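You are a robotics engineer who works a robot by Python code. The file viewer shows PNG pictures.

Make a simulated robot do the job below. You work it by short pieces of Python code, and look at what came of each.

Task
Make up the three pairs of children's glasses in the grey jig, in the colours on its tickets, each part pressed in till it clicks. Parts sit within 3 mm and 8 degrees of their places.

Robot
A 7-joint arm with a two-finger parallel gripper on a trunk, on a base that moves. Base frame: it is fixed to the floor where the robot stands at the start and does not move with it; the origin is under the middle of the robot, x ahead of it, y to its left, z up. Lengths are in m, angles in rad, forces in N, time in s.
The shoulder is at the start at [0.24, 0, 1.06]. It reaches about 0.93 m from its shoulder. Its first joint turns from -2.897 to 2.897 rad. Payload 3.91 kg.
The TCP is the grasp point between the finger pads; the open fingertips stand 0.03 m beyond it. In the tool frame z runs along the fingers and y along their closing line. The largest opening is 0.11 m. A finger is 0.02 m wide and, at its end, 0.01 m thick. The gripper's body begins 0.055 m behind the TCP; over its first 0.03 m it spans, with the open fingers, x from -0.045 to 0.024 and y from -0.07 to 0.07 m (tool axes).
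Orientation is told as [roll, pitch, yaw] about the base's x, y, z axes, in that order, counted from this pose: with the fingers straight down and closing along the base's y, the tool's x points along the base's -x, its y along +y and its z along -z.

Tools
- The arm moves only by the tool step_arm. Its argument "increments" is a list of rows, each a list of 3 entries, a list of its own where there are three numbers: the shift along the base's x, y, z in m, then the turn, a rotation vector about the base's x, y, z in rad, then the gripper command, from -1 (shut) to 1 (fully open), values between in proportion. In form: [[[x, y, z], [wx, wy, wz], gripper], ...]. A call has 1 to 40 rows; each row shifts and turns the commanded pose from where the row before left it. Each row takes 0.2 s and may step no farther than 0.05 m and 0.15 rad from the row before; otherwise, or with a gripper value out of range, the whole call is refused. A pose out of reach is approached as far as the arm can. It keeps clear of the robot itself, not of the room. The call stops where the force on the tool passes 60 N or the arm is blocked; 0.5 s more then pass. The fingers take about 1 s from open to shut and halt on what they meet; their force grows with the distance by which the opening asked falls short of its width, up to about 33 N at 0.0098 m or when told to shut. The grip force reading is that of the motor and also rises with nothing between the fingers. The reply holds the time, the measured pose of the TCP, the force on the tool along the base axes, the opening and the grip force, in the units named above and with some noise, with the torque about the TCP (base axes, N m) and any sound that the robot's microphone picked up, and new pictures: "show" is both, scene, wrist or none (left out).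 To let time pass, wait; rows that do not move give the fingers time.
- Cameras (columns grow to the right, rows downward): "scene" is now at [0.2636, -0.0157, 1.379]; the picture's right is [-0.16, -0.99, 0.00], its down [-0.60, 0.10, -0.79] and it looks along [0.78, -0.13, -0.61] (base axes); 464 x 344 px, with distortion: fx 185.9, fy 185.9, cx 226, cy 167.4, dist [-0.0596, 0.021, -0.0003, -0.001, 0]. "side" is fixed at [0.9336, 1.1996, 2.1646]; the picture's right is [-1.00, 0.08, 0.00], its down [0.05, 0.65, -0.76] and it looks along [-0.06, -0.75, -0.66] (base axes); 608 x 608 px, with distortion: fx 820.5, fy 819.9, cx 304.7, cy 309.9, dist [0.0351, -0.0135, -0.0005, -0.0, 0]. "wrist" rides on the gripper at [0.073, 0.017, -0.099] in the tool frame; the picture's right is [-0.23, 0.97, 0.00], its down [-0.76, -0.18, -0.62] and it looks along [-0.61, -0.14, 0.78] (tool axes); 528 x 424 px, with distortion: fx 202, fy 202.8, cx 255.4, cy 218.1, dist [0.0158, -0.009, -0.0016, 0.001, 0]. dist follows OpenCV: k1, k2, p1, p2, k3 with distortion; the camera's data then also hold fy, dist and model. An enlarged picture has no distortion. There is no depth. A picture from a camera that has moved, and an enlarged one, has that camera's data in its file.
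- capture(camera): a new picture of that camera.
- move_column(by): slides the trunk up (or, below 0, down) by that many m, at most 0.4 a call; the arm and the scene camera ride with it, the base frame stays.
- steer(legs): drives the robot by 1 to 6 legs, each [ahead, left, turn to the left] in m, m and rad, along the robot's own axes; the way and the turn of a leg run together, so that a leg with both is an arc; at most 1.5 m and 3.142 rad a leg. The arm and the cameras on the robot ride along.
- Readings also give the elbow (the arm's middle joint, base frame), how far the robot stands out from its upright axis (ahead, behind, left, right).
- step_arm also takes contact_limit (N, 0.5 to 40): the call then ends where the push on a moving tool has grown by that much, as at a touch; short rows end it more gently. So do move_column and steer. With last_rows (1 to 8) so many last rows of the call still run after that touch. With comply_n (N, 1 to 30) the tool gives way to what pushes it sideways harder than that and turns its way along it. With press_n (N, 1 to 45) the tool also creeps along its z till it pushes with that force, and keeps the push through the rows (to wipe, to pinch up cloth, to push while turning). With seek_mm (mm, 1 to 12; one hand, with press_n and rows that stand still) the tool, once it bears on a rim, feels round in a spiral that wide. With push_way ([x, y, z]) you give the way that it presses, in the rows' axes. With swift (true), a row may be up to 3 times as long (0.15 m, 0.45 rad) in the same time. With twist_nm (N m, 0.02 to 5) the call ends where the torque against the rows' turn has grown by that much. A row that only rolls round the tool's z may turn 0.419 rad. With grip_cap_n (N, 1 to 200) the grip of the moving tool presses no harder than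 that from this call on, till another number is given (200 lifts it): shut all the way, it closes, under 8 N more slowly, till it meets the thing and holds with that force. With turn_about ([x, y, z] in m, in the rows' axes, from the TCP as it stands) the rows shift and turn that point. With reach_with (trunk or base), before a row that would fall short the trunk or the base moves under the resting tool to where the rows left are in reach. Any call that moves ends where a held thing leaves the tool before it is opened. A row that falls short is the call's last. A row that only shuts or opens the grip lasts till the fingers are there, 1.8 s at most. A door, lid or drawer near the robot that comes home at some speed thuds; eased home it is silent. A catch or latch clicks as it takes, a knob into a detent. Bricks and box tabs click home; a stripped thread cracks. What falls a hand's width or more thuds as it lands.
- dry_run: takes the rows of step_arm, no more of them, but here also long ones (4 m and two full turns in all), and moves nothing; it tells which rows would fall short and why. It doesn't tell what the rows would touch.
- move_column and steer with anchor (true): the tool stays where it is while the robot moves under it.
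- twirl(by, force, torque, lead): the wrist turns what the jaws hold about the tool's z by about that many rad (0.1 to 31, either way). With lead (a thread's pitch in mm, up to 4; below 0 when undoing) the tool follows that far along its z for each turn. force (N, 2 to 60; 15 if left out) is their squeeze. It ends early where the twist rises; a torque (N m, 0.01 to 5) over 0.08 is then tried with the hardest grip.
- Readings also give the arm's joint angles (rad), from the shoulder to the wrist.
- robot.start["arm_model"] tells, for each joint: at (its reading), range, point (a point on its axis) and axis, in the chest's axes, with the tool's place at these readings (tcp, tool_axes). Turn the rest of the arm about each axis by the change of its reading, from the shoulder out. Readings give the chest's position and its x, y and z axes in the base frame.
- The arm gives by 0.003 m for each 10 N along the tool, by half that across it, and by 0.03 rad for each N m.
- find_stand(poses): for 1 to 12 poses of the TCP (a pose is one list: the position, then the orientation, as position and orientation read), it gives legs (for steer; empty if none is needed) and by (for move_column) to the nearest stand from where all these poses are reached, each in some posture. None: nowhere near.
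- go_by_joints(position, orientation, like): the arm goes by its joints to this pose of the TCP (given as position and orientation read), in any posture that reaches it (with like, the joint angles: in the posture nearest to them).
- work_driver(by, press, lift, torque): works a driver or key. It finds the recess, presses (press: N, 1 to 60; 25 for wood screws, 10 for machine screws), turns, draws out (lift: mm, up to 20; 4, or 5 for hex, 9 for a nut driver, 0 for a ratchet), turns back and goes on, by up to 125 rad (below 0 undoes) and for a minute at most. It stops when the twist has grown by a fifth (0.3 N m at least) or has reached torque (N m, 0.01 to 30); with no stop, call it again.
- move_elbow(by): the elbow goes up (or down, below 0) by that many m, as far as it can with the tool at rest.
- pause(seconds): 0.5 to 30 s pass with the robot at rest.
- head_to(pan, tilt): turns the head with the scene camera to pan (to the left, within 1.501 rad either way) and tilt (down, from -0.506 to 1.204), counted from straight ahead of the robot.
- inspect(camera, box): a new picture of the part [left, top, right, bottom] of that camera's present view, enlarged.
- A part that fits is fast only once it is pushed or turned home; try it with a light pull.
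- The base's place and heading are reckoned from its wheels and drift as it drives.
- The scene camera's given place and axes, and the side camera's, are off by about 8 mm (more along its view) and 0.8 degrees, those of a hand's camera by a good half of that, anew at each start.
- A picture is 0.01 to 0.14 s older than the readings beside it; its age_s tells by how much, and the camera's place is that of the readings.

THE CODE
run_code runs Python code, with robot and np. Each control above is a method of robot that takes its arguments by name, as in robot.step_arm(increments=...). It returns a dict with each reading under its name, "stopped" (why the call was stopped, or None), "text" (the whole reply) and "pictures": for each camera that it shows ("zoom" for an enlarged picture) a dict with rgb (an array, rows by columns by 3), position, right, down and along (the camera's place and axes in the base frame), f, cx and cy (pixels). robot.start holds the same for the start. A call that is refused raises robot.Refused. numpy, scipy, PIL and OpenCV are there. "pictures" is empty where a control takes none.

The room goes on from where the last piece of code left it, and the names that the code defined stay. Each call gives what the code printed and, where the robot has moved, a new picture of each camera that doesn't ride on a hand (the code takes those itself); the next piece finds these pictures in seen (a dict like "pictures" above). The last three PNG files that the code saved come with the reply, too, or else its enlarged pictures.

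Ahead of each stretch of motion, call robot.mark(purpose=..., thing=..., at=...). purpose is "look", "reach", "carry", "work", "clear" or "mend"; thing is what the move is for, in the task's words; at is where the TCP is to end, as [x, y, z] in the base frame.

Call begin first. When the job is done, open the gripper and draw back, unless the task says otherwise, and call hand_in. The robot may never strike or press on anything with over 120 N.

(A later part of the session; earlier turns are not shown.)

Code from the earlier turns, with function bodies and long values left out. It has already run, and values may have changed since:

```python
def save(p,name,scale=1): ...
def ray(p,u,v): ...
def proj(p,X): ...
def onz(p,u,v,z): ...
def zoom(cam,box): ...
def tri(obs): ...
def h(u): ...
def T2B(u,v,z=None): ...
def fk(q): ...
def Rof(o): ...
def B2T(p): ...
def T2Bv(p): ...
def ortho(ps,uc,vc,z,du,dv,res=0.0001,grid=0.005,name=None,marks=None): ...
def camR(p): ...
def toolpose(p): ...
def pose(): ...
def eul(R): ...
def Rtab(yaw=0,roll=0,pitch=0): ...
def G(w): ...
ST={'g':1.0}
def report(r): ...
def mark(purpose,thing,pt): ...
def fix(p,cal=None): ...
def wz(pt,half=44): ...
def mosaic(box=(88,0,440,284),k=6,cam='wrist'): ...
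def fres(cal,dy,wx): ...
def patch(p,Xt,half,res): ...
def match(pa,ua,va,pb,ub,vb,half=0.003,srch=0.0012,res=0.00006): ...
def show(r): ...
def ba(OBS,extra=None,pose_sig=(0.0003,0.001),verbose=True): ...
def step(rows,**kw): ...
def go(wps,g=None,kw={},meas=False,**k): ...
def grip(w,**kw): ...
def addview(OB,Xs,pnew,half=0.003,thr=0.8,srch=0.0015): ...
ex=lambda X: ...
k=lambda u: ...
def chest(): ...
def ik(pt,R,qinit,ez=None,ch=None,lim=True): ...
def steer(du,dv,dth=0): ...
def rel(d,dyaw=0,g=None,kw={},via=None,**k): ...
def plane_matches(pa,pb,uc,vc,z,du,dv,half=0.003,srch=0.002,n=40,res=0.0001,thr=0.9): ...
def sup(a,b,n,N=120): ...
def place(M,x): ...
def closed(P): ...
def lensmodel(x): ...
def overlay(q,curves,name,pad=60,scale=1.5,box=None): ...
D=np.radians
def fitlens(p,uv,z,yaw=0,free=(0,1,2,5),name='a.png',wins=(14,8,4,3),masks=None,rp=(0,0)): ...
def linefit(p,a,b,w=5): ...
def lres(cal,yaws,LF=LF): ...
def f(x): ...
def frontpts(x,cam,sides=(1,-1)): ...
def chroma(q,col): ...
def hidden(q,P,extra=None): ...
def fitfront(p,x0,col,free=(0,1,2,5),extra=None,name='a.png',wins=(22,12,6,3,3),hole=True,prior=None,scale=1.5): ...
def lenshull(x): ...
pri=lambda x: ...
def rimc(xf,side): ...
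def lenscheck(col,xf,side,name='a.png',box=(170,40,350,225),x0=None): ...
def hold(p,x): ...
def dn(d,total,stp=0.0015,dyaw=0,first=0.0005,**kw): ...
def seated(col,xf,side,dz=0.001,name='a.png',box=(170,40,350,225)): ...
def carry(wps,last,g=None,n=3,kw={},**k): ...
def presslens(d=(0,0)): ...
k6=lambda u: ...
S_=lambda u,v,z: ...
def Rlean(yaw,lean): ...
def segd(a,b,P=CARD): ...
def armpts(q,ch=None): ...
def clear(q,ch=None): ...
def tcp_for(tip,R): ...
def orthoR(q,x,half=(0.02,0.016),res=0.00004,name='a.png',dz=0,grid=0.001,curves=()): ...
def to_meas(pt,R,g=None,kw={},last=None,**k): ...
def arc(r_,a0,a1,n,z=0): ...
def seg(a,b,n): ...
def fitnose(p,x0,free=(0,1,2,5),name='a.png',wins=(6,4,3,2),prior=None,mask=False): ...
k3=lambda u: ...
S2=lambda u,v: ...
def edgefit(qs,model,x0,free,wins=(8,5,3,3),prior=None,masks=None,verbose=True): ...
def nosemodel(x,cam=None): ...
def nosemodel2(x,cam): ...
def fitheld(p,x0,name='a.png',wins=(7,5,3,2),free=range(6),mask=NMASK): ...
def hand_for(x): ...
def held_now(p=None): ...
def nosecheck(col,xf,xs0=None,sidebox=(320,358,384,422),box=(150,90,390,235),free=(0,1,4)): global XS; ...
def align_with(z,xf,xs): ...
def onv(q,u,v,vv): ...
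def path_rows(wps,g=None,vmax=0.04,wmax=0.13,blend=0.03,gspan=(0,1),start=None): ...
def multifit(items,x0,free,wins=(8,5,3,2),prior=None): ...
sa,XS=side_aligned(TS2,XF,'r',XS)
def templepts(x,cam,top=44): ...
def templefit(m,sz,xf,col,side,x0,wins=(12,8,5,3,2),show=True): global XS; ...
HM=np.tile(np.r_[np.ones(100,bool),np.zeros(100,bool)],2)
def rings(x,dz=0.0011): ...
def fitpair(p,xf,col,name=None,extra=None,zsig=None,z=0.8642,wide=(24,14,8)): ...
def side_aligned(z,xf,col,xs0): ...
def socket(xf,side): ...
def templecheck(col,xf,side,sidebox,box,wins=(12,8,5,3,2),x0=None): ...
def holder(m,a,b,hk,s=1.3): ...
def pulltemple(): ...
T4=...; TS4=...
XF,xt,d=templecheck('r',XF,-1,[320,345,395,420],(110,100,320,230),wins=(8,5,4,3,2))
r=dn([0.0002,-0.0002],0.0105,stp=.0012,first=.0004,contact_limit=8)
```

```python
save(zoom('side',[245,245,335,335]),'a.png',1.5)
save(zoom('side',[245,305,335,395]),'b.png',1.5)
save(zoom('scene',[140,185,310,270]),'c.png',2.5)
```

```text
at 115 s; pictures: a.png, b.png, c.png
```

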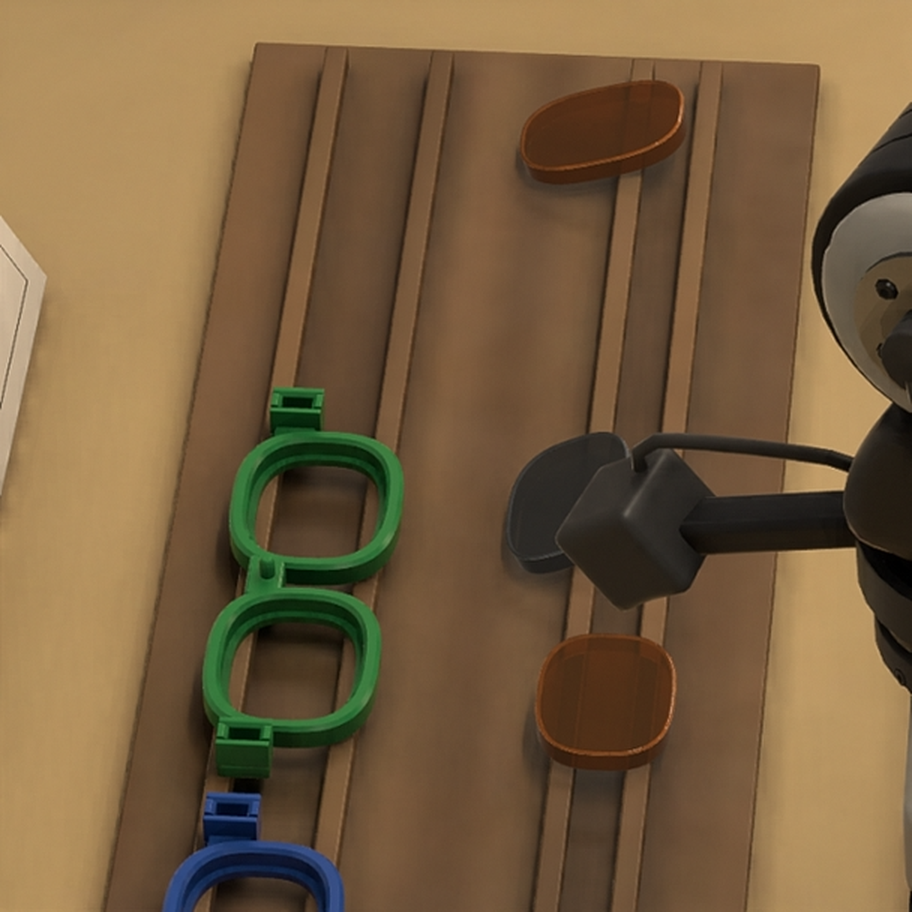

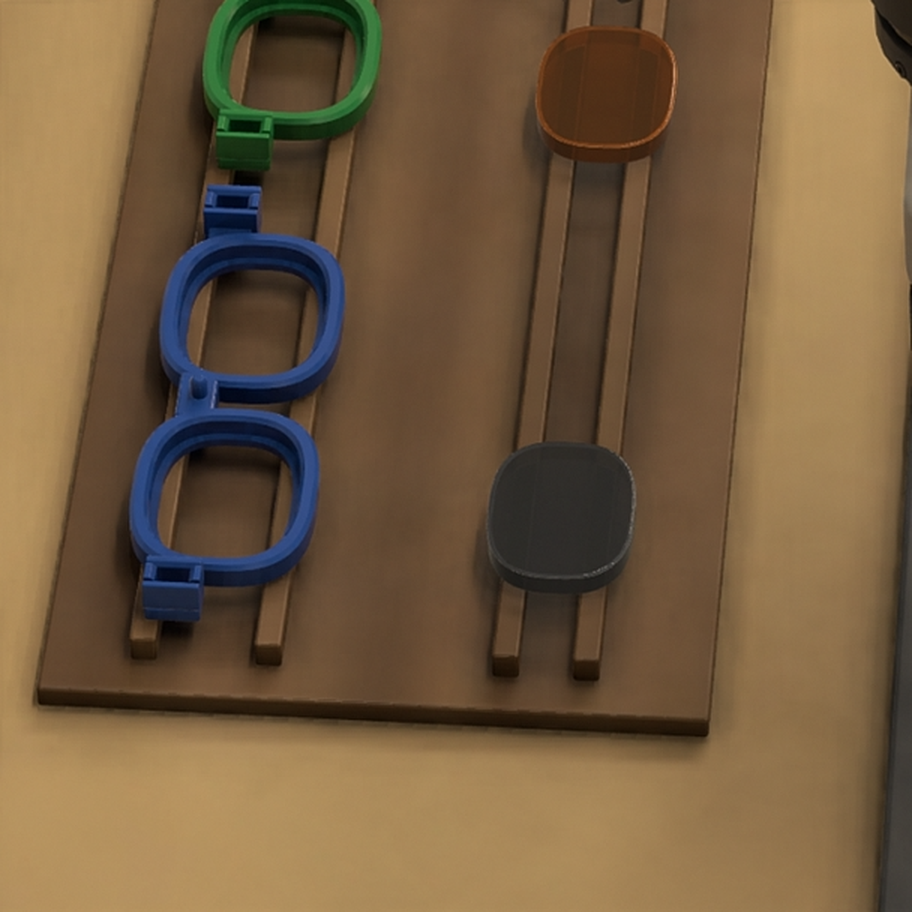

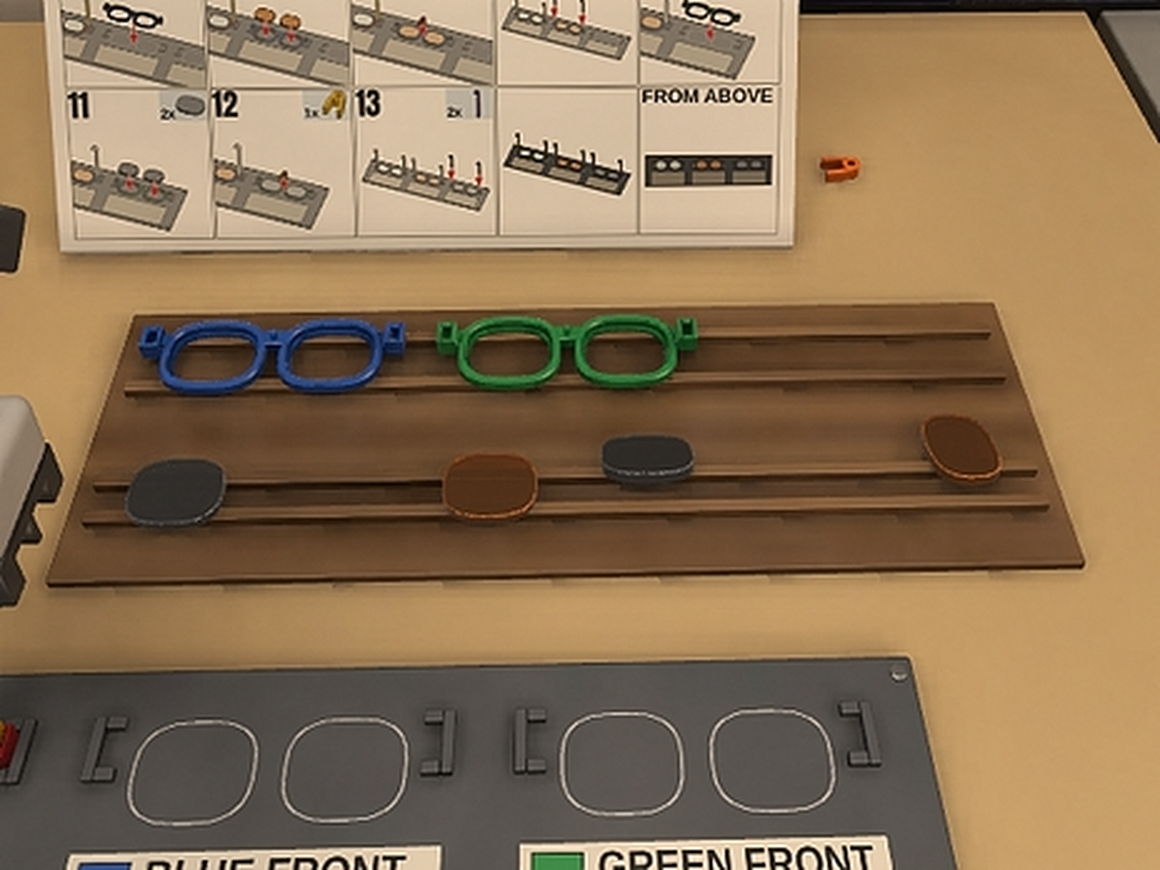

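```python
c0,CA0=chest();qn=np.array(ST['r']['joint angles'])
print('shoulder',B2T(c0+CA0@fk(qn)[2][1]))
def standcheck(du,dv,poses,q=None):
    ch=(c0+T2Bv([du,dv,0]),CA0);q=qn if q is None else q
    for n,pt,R in poses:
        q2,e,el=ik(pt,R,q,ch=ch);print(n.ljust(12),'err %.1f'%e,'q',np.round(np.degrees(q2)),'elbow',np.round(el,3),clear(q2,ch));
        if e<1:q=q2
PS=[('start',[0.759,0.016,1.05],Rlean(180.5,0)),('bfront',[0.9445,-0.061,0.8945],Rlean(180.5,0)),('bnest',[0.75,-0.089,0.8895],Rlean(180.5,0)),
('brownflat',[0.866,-0.174,0.8958],Rlean(90,0)),('lensL',[0.75,-0.059,0.8955],Rlean(90,0)),('browntilt',[0.893,-0.398,0.895],Rlean(185,13)),('lensR',[0.75,-0.119,0.8955],Rlean(90,0)),
('orange',tcp_for([1.086,-0.378,0.856],Rlean(97,20)),Rlean(97,20)),('noseplace',tcp_for([0.75,-0.089,0.868],Rlean(180,20)),Rlean(180,20)),('wtemple1',[0.8365,0.215,0.95],Rlean(180.5,0)),('sockL',[0.759,-0.027,0.955],Rlean(180.5,2.5)),
('wtemple2',[0.9125,0.30,0.95],Rlean(180.5,0)),('sockR',[0.759,-0.151,0.955],Rlean(180.5,2.5)),('gfront',[0.9445,-0.213,0.8945],Rlean(180.5,0)),('gnest',[0.7515,-0.255,0.8895],Rlean(180.5,0)),
('greyflat',[0.866,-0.026,0.8958],Rlean(90,0)),('glensL',[0.7515,-0.225,0.8955],Rlean(90,0)),('glensR',[0.7515,-0.285,0.8955],Rlean(90,0))]
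standcheck(-0.086,0.062,PS)
```

```text
shoulder [ 0.5252 -0.2021  1.0599]
start        err 0.0 q [-87. 115.  70. 123.  58.  92. -33.] elbow [0.439 0.182 1.224] {'fore': np.float64(0.425), 'elb': np.float64(0.607), 'wrist': np.float64(0.38), 'body': np.float64(0.332)}
bfront       err 0.0 q [-50. 102.  94. 101.  79.  83. -41.] elbow [0.649 0.145 1.134] {'fore': np.float64(0.188), 'elb': np.float64(0.364), 'wrist': np.float64(0.143), 'body': np.float64(0.095)}
bnest        err 0.0 q [-71. 104.  89. 139.  79.  80. -59.] elbow [0.535 0.197 1.15 ] {'fore': np.float64(0.356), 'elb': np.float64(0.488), 'wrist': np.float64(0.311), 'body': np.float64(0.266)}
brownflat    err 0.0 q [-46.  99.  89. 118.  82.  86.  27.] elbow [0.672 0.131 1.118] {'fore': np.float64(0.258), 'elb': np.float64(0.362), 'wrist': np.float64(0.212), 'body': np.float64(0.124)}
lensL        err 0.0 q [-75.  98.  85. 138.  81.  87.  36.] elbow [0.51  0.211 1.111] {'fore': np.float64(0.359), 'elb': np.float64(0.494), 'wrist': np.float64(0.314), 'body': np.float64(0.227)}
browntilt    err 0.0 q [ -8. 103.  98.  89.  64.  86. -74.] elbow [ 0.786 -0.069  1.136] {'fore': np.float64(0.198), 'elb': np.float64(0.278), 'wrist': np.float64(0.174), 'body': np.float64(0.131)}
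lensR        err 0.0 q [-66.  97.  85. 140.  81.  88.  24.] elbow [0.569 0.194 1.106] {'fore': np.float64(0.359), 'elb': np.float64(0.452), 'wrist': np.float64(0.314), 'body': np.float64(0.227)}
orange       err 5.2 q [ 30.  94. 113.  11.  82. 101.  54.] elbow [ 0.765 -0.298  1.068] {'fore': np.float64(0.122), 'elb': np.float64(0.235), 'wrist': np.float64(0.082), 'body': np.float64(0.022)}
noseplace    err 0.0 q [-61. 112.  97. 125.  60.  85. -49.] elbow [0.59  0.162 1.188] {'fore': np.float64(0.283), 'elb': np.float64(0.445), 'wrist': np.float64(0.269), 'body': np.float64(0.239)}
wtemple1     err 0.0 q [-81. 110.  94.  94.  71.  84.  -3.] elbow [0.476 0.2   1.179] {'fore': np.float64(0.337), 'elb': np.float64(0.554), 'wrist': np.float64(0.296), 'body': np.float64(0.225)}
sockL        err 0.0 q [-81. 119.  85. 131.  62.  77. -40.] elbow [0.476 0.172 1.239] {'fore': np.float64(0.372), 'elb': np.float64(0.564), 'wrist': np.float64(0.33), 'body': np.float64(0.284)}
wtemple2     err 0.0 q [-65. 105.  99.  62.  72.  89.  13.] elbow [0.57  0.185 1.149] {'fore': np.float64(0.326), 'elb': np.float64(0.482), 'wrist': np.float64(0.294), 'body': np.float64(0.21)}
sockR        err 0.0 q [-63. 124.  84. 134.  59.  72. -59.] elbow [0.566 0.13  1.264] {'fore': np.float64(0.372), 'elb': np.float64(0.514), 'wrist': np.float64(0.33), 'body': np.float64(0.284)}
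gfront       err 0.0 q [-32. 112. 103. 101.  70.  74. -56.] elbow [0.717 0.055 1.186] {'fore': np.float64(0.188), 'elb': np.float64(0.338), 'wrist': np.float64(0.143), 'body': np.float64(0.095)}
gnest        err 0.0 q [-39. 119.  95. 136.  73.  66. -84.] elbow [0.678 0.073 1.229] {'fore': np.float64(0.355), 'elb': np.float64(0.426), 'wrist': np.float64(0.31), 'body': np.float64(0.265)}
greyflat     err 0.0 q [-64. 106.  94. 116.  77.  80.  49.] elbow [0.575 0.181 1.158] {'fore': np.float64(0.258), 'elb': np.float64(0.441), 'wrist': np.float64(0.212), 'body': np.float64(0.124)}
glensL       err 0.0 q [-46. 112.  91. 138.  75.  74.   9.] elbow [0.661 0.113 1.192] {'fore': np.float64(0.358), 'elb': np.float64(0.424), 'wrist': np.float64(0.313), 'body': np.float64(0.225)}
glensR       err 0.0 q [-34. 112.  92. 134.  75.  73.   2.] elbow [0.708 0.062 1.194] {'fore': np.float64(0.358), 'elb': np.float64(0.397), 'wrist': np.float64(0.313), 'body': np.float64(0.225)}
at 115 s; pictures: none, as the robot has not moved
```

```python
standcheck(-0.075,0.0,PS)
for L in (15,20,25,30):
    standcheck(-0.075,0.0,[('orange%d'%L,tcp_for([1.086,-0.378,0.856],Rlean(97,L)),Rlean(97,L)),('above',tcp_for([1.086,-0.378,0.856],Rlean(97,L))+[0,-0.02,0.05],Rlean(97,L))],q=np.radians([-8,103,98,89,64,86,20]))
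```

```text
start        err 0.0 q [-92. 112.  70. 119.  61.  95. -23.] elbow [0.418 0.127 1.207] {'fore': np.float64(0.425), 'elb': np.float64(0.613), 'wrist': np.float64(0.38), 'body': np.float64(0.332)}
bfront       err 0.0 q [-57. 100.  93. 100.  80.  85. -34.] elbow [0.626 0.108 1.122] {'fore': np.float64(0.188), 'elb': np.float64(0.376), 'wrist': np.float64(0.143), 'body': np.float64(0.095)}
bnest        err 0.0 q [-82. 101.  88. 138.  81.  83. -48.] elbow [0.482 0.151 1.132] {'fore': np.float64(0.356), 'elb': np.float64(0.515), 'wrist': np.float64(0.311), 'body': np.float64(0.266)}
brownflat    err 0.0 q [-56.  97.  88. 120.  82.  88.  34.] elbow [0.636 0.105 1.108] {'fore': np.float64(0.258), 'elb': np.float64(0.382), 'wrist': np.float64(0.212), 'body': np.float64(0.124)}
lensL        err 0.0 q [-85.  96.  85. 136.  82.  90.  48.] elbow [0.46  0.157 1.098] {'fore': np.float64(0.359), 'elb': np.float64(0.52), 'wrist': np.float64(0.314), 'body': np.float64(0.227)}
browntilt    err 0.0 q [-18. 105.  98.  98.  63.  84. -72.] elbow [ 0.777 -0.075  1.148] {'fore': np.float64(0.198), 'elb': np.float64(0.288), 'wrist': np.float64(0.174), 'body': np.float64(0.131)}
lensR        err 0.0 q [-77.  98.  85. 140.  81.  87.  36.] elbow [0.51  0.151 1.111] {'fore': np.float64(0.359), 'elb': np.float64(0.491), 'wrist': np.float64(0.314), 'body': np.float64(0.227)}
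orange       err 0.0 q [  9.  95.  99.  44.  93. 103.  41.] elbow [ 0.809 -0.237  1.086] {'fore': np.float64(0.113), 'elb': np.float64(0.206), 'wrist': np.float64(0.084), 'body': np.float64(0.024)}
noseplace    err 0.0 q [-69. 114.  98. 124.  61.  86. -39.] elbow [0.553 0.115 1.201] {'fore': np.float64(0.283), 'elb': np.float64(0.473), 'wrist': np.float64(0.269), 'body': np.float64(0.239)}
wtemple1     err 0.0 q [-81. 110.  97.  86.  70.  85.   6.] elbow [0.484 0.139 1.177] {'fore': np.float64(0.337), 'elb': np.float64(0.543), 'wrist': np.float64(0.296), 'body': np.float64(0.225)}
sockL        err 0.0 q [-89. 120.  86. 128.  63.  77. -29.] elbow [0.444 0.112 1.239] {'fore': np.float64(0.372), 'elb': np.float64(0.585), 'wrist': np.float64(0.33), 'body': np.float64(0.284)}
wtemple2     err 0.0 q [-62. 103. 101.  47.  73.  91.  24.] elbow [0.6   0.118 1.135] {'fore': np.float64(0.326), 'elb': np.float64(0.45), 'wrist': np.float64(0.294), 'body': np.float64(0.21)}
sockR        err 0.0 q [-75. 123.  83. 136.  60.  73. -49.] elbow [0.519 0.093 1.258] {'fore': np.float64(0.372), 'elb': np.float64(0.541), 'wrist': np.float64(0.33), 'body': np.float64(0.284)}
gfront       err 0.0 q [-41. 111. 101. 105.  71.  74. -51.] elbow [0.694 0.034 1.185] {'fore': np.float64(0.188), 'elb': np.float64(0.352), 'wrist': np.float64(0.143), 'body': np.float64(0.095)}
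gnest        err 0.0 q [-52. 117.  93. 141.  74.  67. -76.] elbow [0.635 0.062 1.224] {'fore': np.float64(0.355), 'elb': np.float64(0.45), 'wrist': np.float64(0.31), 'body': np.float64(0.265)}
greyflat     err 0.0 q [-71. 105.  94. 114.  78.  81.  58.] elbow [0.546 0.135 1.15 ] {'fore': np.float64(0.258), 'elb': np.float64(0.456), 'wrist': np.float64(0.212), 'body': np.float64(0.124)}
glensL       err 0.0 q [-59. 110.  89. 141.  76.  75.  18.] elbow [0.61  0.097 1.186] {'fore': np.float64(0.358), 'elb': np.float64(0.453), 'wrist': np.float64(0.313), 'body': np.float64(0.225)}
glensR       err 0.0 q [-47. 111.  90. 140.  76.  74.   8.] elbow [0.668 0.055 1.191] {'fore': np.float64(0.358), 'elb': np.float64(0.42), 'wrist': np.float64(0.313), 'body': np.float64(0.225)}
orange15     err 0.0 q [  6. 101. 111.  48.  77.  94.  40.] elbow [ 0.807 -0.22   1.117] {'fore': np.float64(0.104), 'elb': np.float64(0.222), 'wrist': np.float64(0.073), 'body': np.float64(0.016)}
above        err 0.0 q [ 10. 104. 110.  43.  76.  99.  42.] elbow [ 0.801 -0.245  1.135] {'fore': np.float64(0.135), 'elb': np.float64(0.24), 'wrist': np.float64(0.098), 'body': np.float64(0.033)}
orange20     err 0.0 q [ 10. 100. 113.  44.  79.  97.  41.] elbow [ 0.806 -0.245  1.112] {'fore': np.float64(0.116), 'elb': np.float64(0.22), 'wrist': np.float64(0.084), 'body': np.float64(0.024)}
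above        err 0.0 q [ 15. 103. 112.  37.  78. 102.  44.] elbow [ 0.799 -0.272  1.128] {'fore': np.float64(0.146), 'elb': np.float64(0.238), 'wrist': np.float64(0.108), 'body': np.float64(0.041)}
orange25     err 0.0 q [ 15.  99. 116.  38.  81. 100.  43.] elbow [ 0.803 -0.271  1.103] {'fore': np.float64(0.127), 'elb': np.float64(0.218), 'wrist': np.float64(0.095), 'body': np.float64(0.032)}
above        err 0.0 q [ 20. 101. 115.  30.  81. 105.  48.] elbow [ 0.793 -0.302  1.116] {'fore': np.float64(0.158), 'elb': np.float64(0.237), 'wrist': np.float64(0.118), 'body': np.float64(0.049)}
orange30     err 0.0 q [ 20.  97. 118.  31.  83. 104.  46.] elbow [ 0.797 -0.3    1.09 ] {'fore': np.float64(0.139), 'elb': np.float64(0.216), 'wrist': np.float64(0.106), 'body': np.float64(0.041)}
above        err 0.0 q [ 28.  98. 119.  15.  84. 109.  55.] elbow [ 0.779 -0.35   1.09 ] {'fore': np.float64(0.173), 'elb': np.float64(0.242), 'wrist': np.float64(0.128), 'body': np.float64(0.058)}
at 115 s; pictures: none, as the robot has not moved
```

```python
def sidefront(col,x0,box,name='a.png',free=(0,1,5)):
    sa=align_with(zoom('side',box),XF*[1,1,0,1,1,1]+[0,0,0.8642,0,0,0],XS);cam=B2T(sa['position']);K=frontpts(np.array(x0),cam)[2]&HM
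    it=(chroma(sa,col),lambda x:frontpts(x,cam)[:2],lambda P:K)
    x=multifit([it],x0,[0,1],wins=(25,14,8));x=multifit([it],x,list(free),wins=(5,3,2));overlay(sa,[frontpts(x,cam)[0][K]],name,scale=2.5);return x
XB0=sidefront('b',[0.9445,-0.061,0.869,0,0,0.01],[245,315,300,375])
XG0=sidefront('g',[0.9445,-0.213,0.869,0,0,0.01],[250,275,305,330],'b.png')
```

```text
edges [160] med 0.62 x [943.8213 -57.9551 869.    ] [0.    0.    0.573] []
edges [142] med 0.5 x [943.7698 -57.8711 869.    ] [0.     0.     0.3878] []
edges [160] med 0.7 x [ 944.8565 -209.0694  869.    ] [0.    0.    0.573] []
edges [138] med 0.53 x [ 944.7573 -209.0059  869.    ] [0.    0.    0.361] []
at 115 s; pictures: a.png, b.png
```

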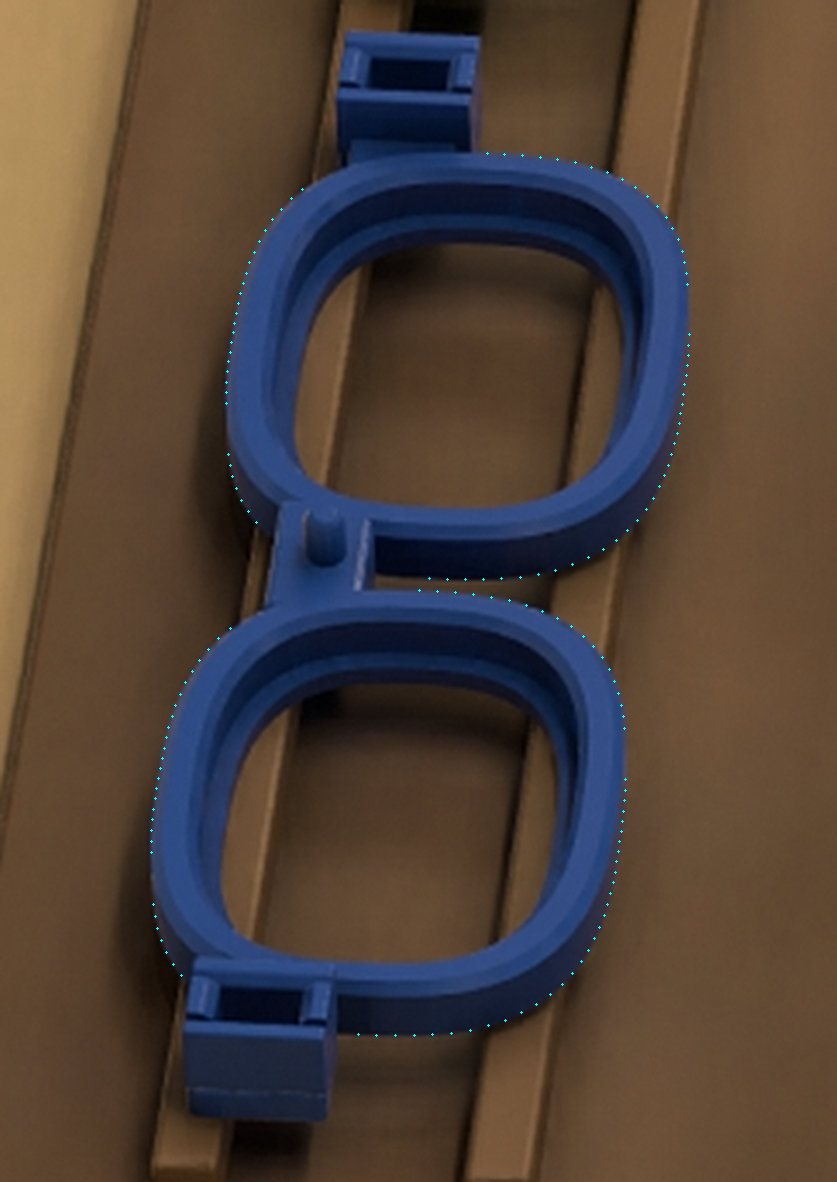

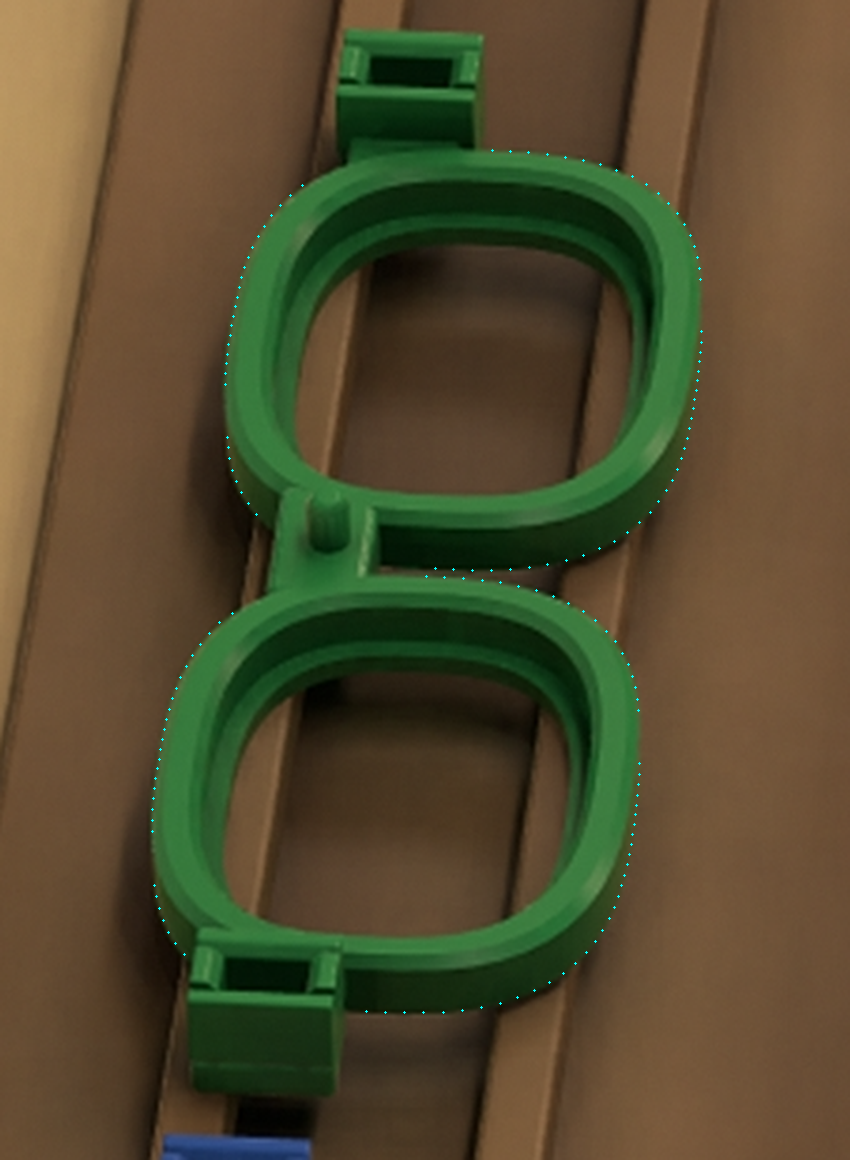

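```python
p0=B2T(ST['cmd'][0]);mark('clear','yellow temple',p0+[0.04,0,0.004])
grip(0.02)
mark('reach','blue front',[0.9440,-0.059,0.8945])
r=carry([(p0+[0.05,0,0.006],ST['cmd'][1]),([0.9440,-0.059,0.934],Rlean(180.5,0))],[0,0,-0.008],G(0.034),n=2,gspan=(0.4,1))
m=mosaic((110,30,400,250));m['w']=r['grip_width'];MB=m
XB=fitfront(m,XB0,'b',prior=lambda x:[(x[2]-0.869)/0.0005]);print(XB[:3]*1000-B2T(toolpose(m)[0])*1000)
```

```text
TCP(tab) [759.2785  16.5034 954.5368] rpy [   0.0771   -2.9292 -179.6018] F [0.6, 0.1, -0.5] M [0.03, 0.01, 0.0] w 0.0206 ff 0.1 t 115.7 STOP: None
  >> mean force: [0.02, -0.1, 0.24]
  >> joints allow a turn about the tool's z of: [3.491, -0.698]
   meas-cmd [0.0369 1.134  2.7853] [-0.0593  0.276  -0.217 ]
TCP(tab) [943.8984 -59.0712 924.6869] rpy [  -0.047    -0.2136 -179.59  ] F [0.2, 0.5, 0.1] M [0.01, -0.03, -0.03] w 0.0332 ff 0.1 t 118.1 STOP: None
  >> joints allow a turn about the tool's z of: [3.665, -2.443]
   meas-cmd [-0.1016 -0.0712 -1.3131] [ 0.0453  0.214  -0.09  ]
edges [194] med 0.71 x [943.6047 -59.4201 869.0656] [0.     0.     0.4307] []
[ -0.2937  -0.349  -55.6213]
at 118 s; pictures: scene, side, a.png
```

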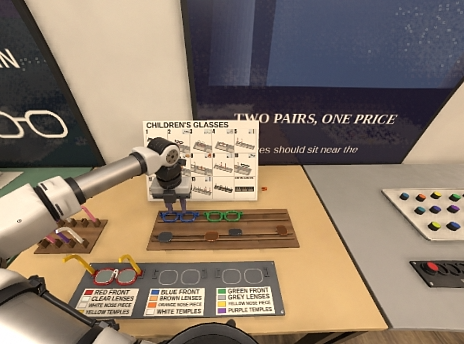

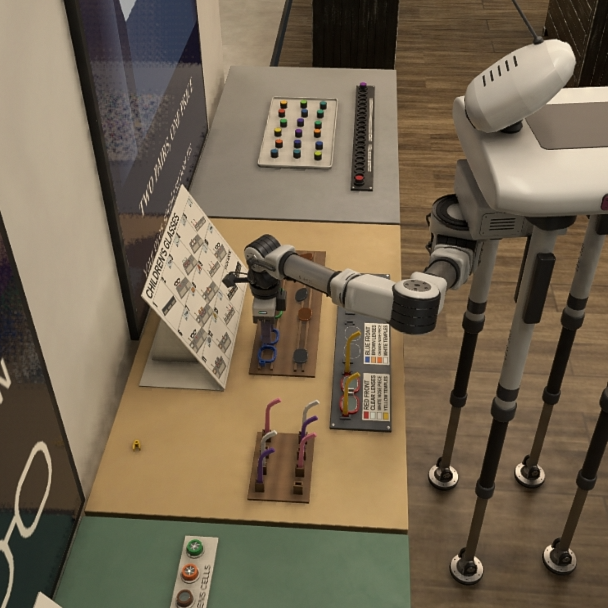

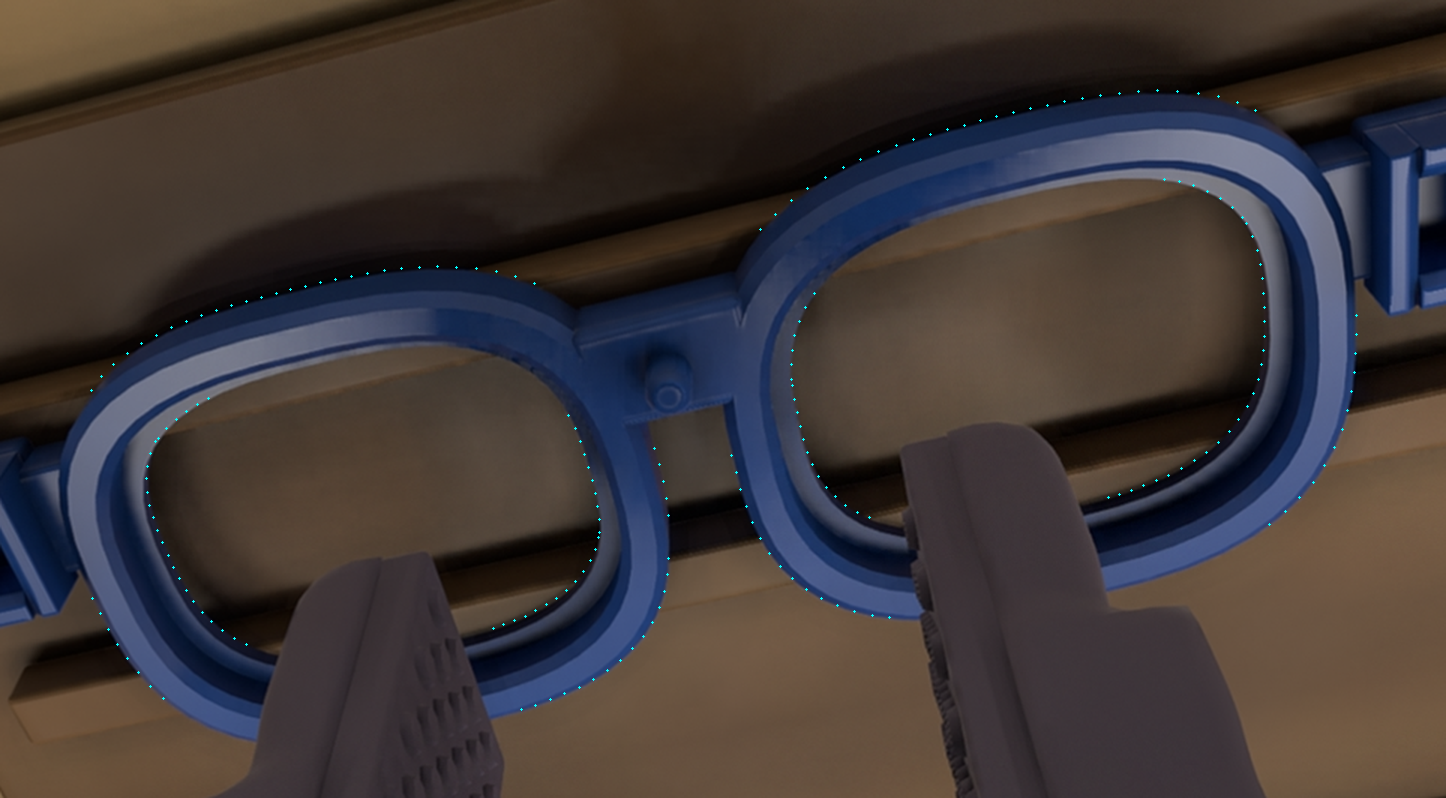

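```python
r=to_meas([XB[0],XB[1],0.8945],None,last=[0,0,-0.008])
r=grip(0,grip_cap_n=20)
m=mosaic((110,30,400,250));m['w']=r['grip_width']
XB=fitfront(m,XB,'b',prior=lambda x:[(x[2]-0.869)/0.0005],wins=(12,6,3,3));print(XB[:3]*1000-B2T(toolpose(m)[0])*1000);hold(m,XB)
```

```text
TCP(tab) [943.7936 -58.738  894.7129] rpy [   0.019    -0.1712 -179.5638] F [-0.5, 0.0, 1.0] M [-0.01, -0.01, -0.05] w 0.0332 ff 0.1 t 119.4 STOP: None
  >> joints allow a turn about the tool's z of: [3.665, -2.443]
   meas-cmd [ 0.0873  0.611  -1.1002] [-0.0204  0.171  -0.0637]
TCP(tab) [943.7124 -58.7307 894.7033] rpy [   0.0109   -0.1618 -179.5696] F [-0.4, 1.2, 0.0] M [0.0, 0.01, -0.02] w 0.019 ff 19.4 t 120.8 STOP: None
  >> mean force: [-0.29, 0.06, 0.01]
  >> joints allow a turn about the tool's z of: [3.665, -2.443]
   meas-cmd [ 0.0061  0.6182 -1.1098] [-0.0122  0.1617 -0.0696]
edges [147] med 0.48 x [944.4743 -58.8083 869.0478] [0.     0.     0.2193] []
[  0.7619  -0.0776 -25.6555]
at 121 s; pictures: scene, side, a.png
```

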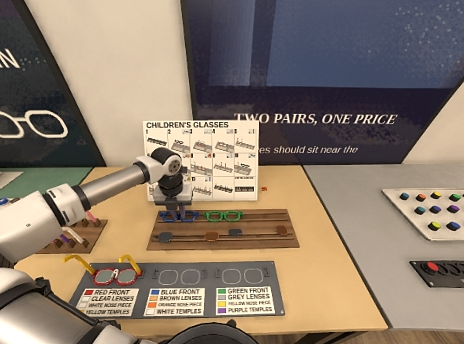

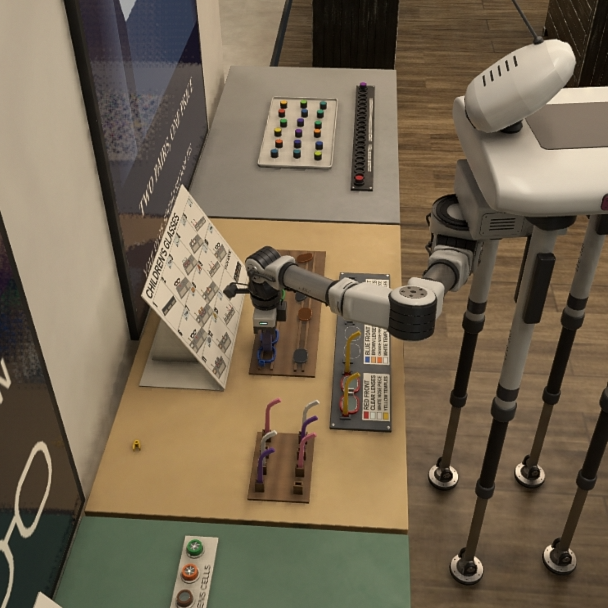

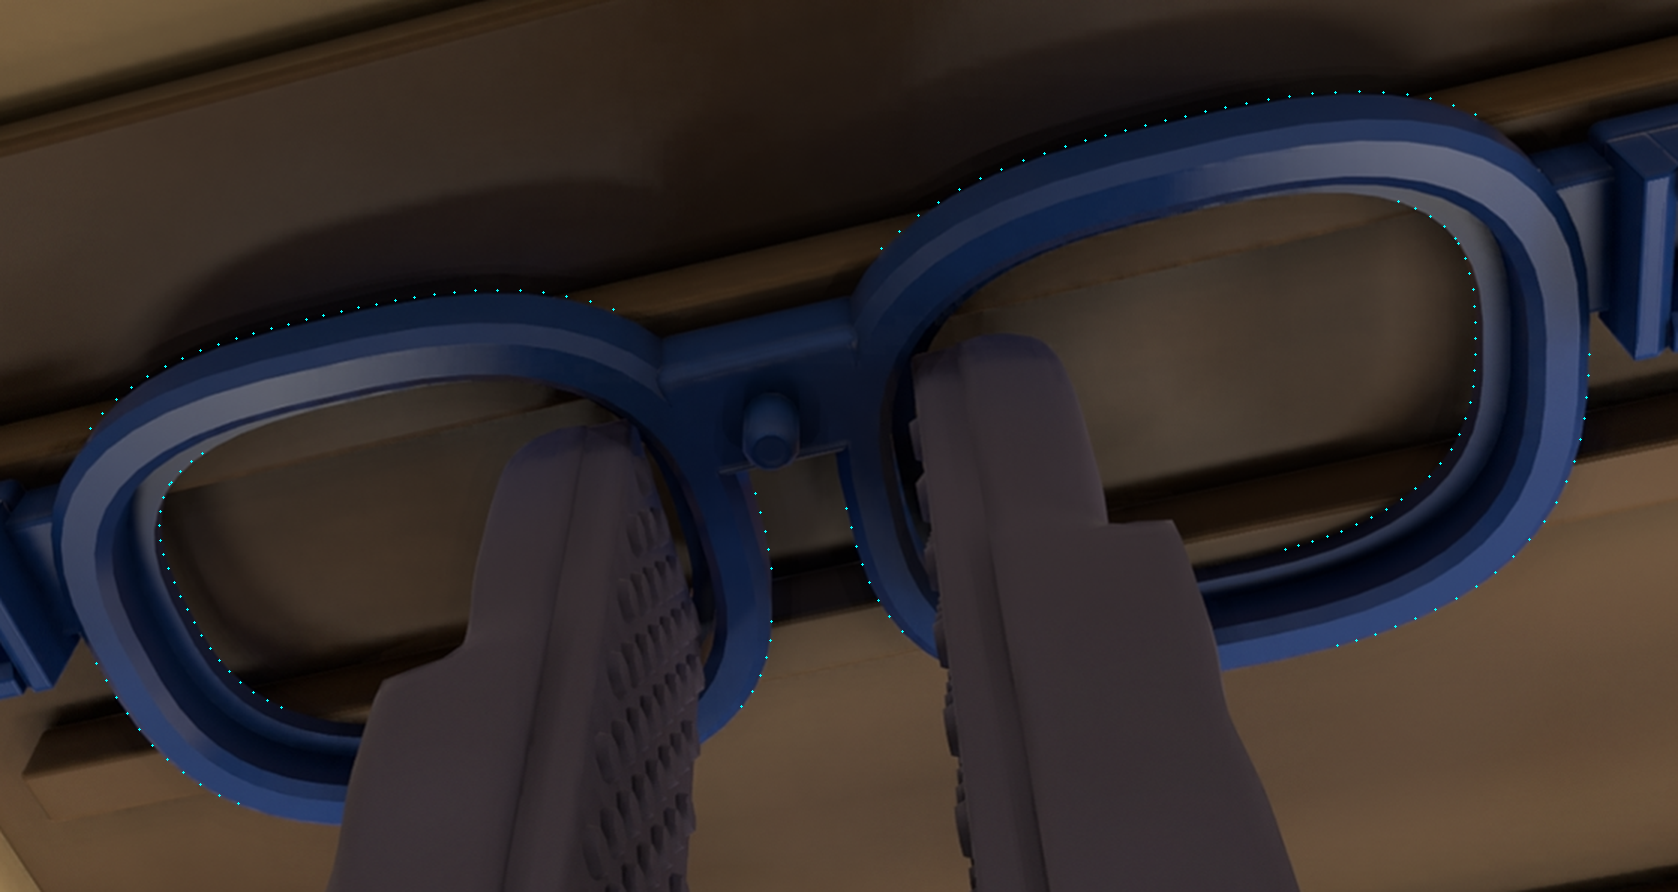

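```python
mark('carry','blue front',[0.751,-0.0885,0.8895])
r=rel([-0.015,-0.004,0.035],via=np.array([0,0,0.02]))
r=steer(-0.075,0)
pt,R=hand_for([0.7518,-0.0885,0.8642+0.016,0,0,D(0.55)])
r=to_meas(pt,R,last=[0,0,-0.008])
m=mosaic((60,10,460,260));m['w']=r['grip_width'];MN=m
XH=fitfront(m,held_now(m),'b',prior=lambda x:[(x[2]-held_now(m)[2])/0.0005],wins=(8,5,3,3),name=None);print(held_now(m)*1000)
ortho(fix(m),0.752,-0.0885,0.858,0.07,0.17,0.0001,name='a.png')
save(m,'b.png',0.7)
```

```text
TCP(tab) [927.5429 -62.9032 930.1646] rpy [  -0.0449   -0.0401 -179.5195] F [0.1, 0.1, 1.2] M [-0.01, 0.0, 0.01] w 0.0187 ff 19.0 t 121.8 STOP: None
  >> joints allow a turn about the tool's z of: [3.665, -2.269]
   meas-cmd [-1.1634  0.4458 -0.6485] [ 0.0445  0.0405 -0.0195]
TCP(tab) [852.2275 -62.714  930.6771] rpy [  -0.0531   -0.2045 -179.6881] F [0.4, -0.1, 0.0] M [0.01, -0.05, 0.01] w 0.0187 ff 19.3 t 123.1 STOP: None
[0.1768, -0.2643, 0.011]
TCP(tab) [751.067  -89.5243 905.9861] rpy [  -0.1406   -0.0344 -179.087 ] F [0.0, -0.2, 0.0] M [-0.03, 0.03, 0.03] w 0.0192 ff 18.4 t 125.1 STOP: None
  >> joints allow a turn about the tool's z of: [3.84, -1.047]
   meas-cmd [-1.1345 -0.6482 -0.5146] [ 0.1976 -0.0844  0.1321]
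edges [159] med 0.46 x [751.6984 -89.5526 880.1761] [ 0.1519 -0.1269  0.7489] []
[751.8855 -89.5267 880.3322   2.652   -2.214   12.2433]
at 125 s; pictures: scene, side, a.png, b.png
```

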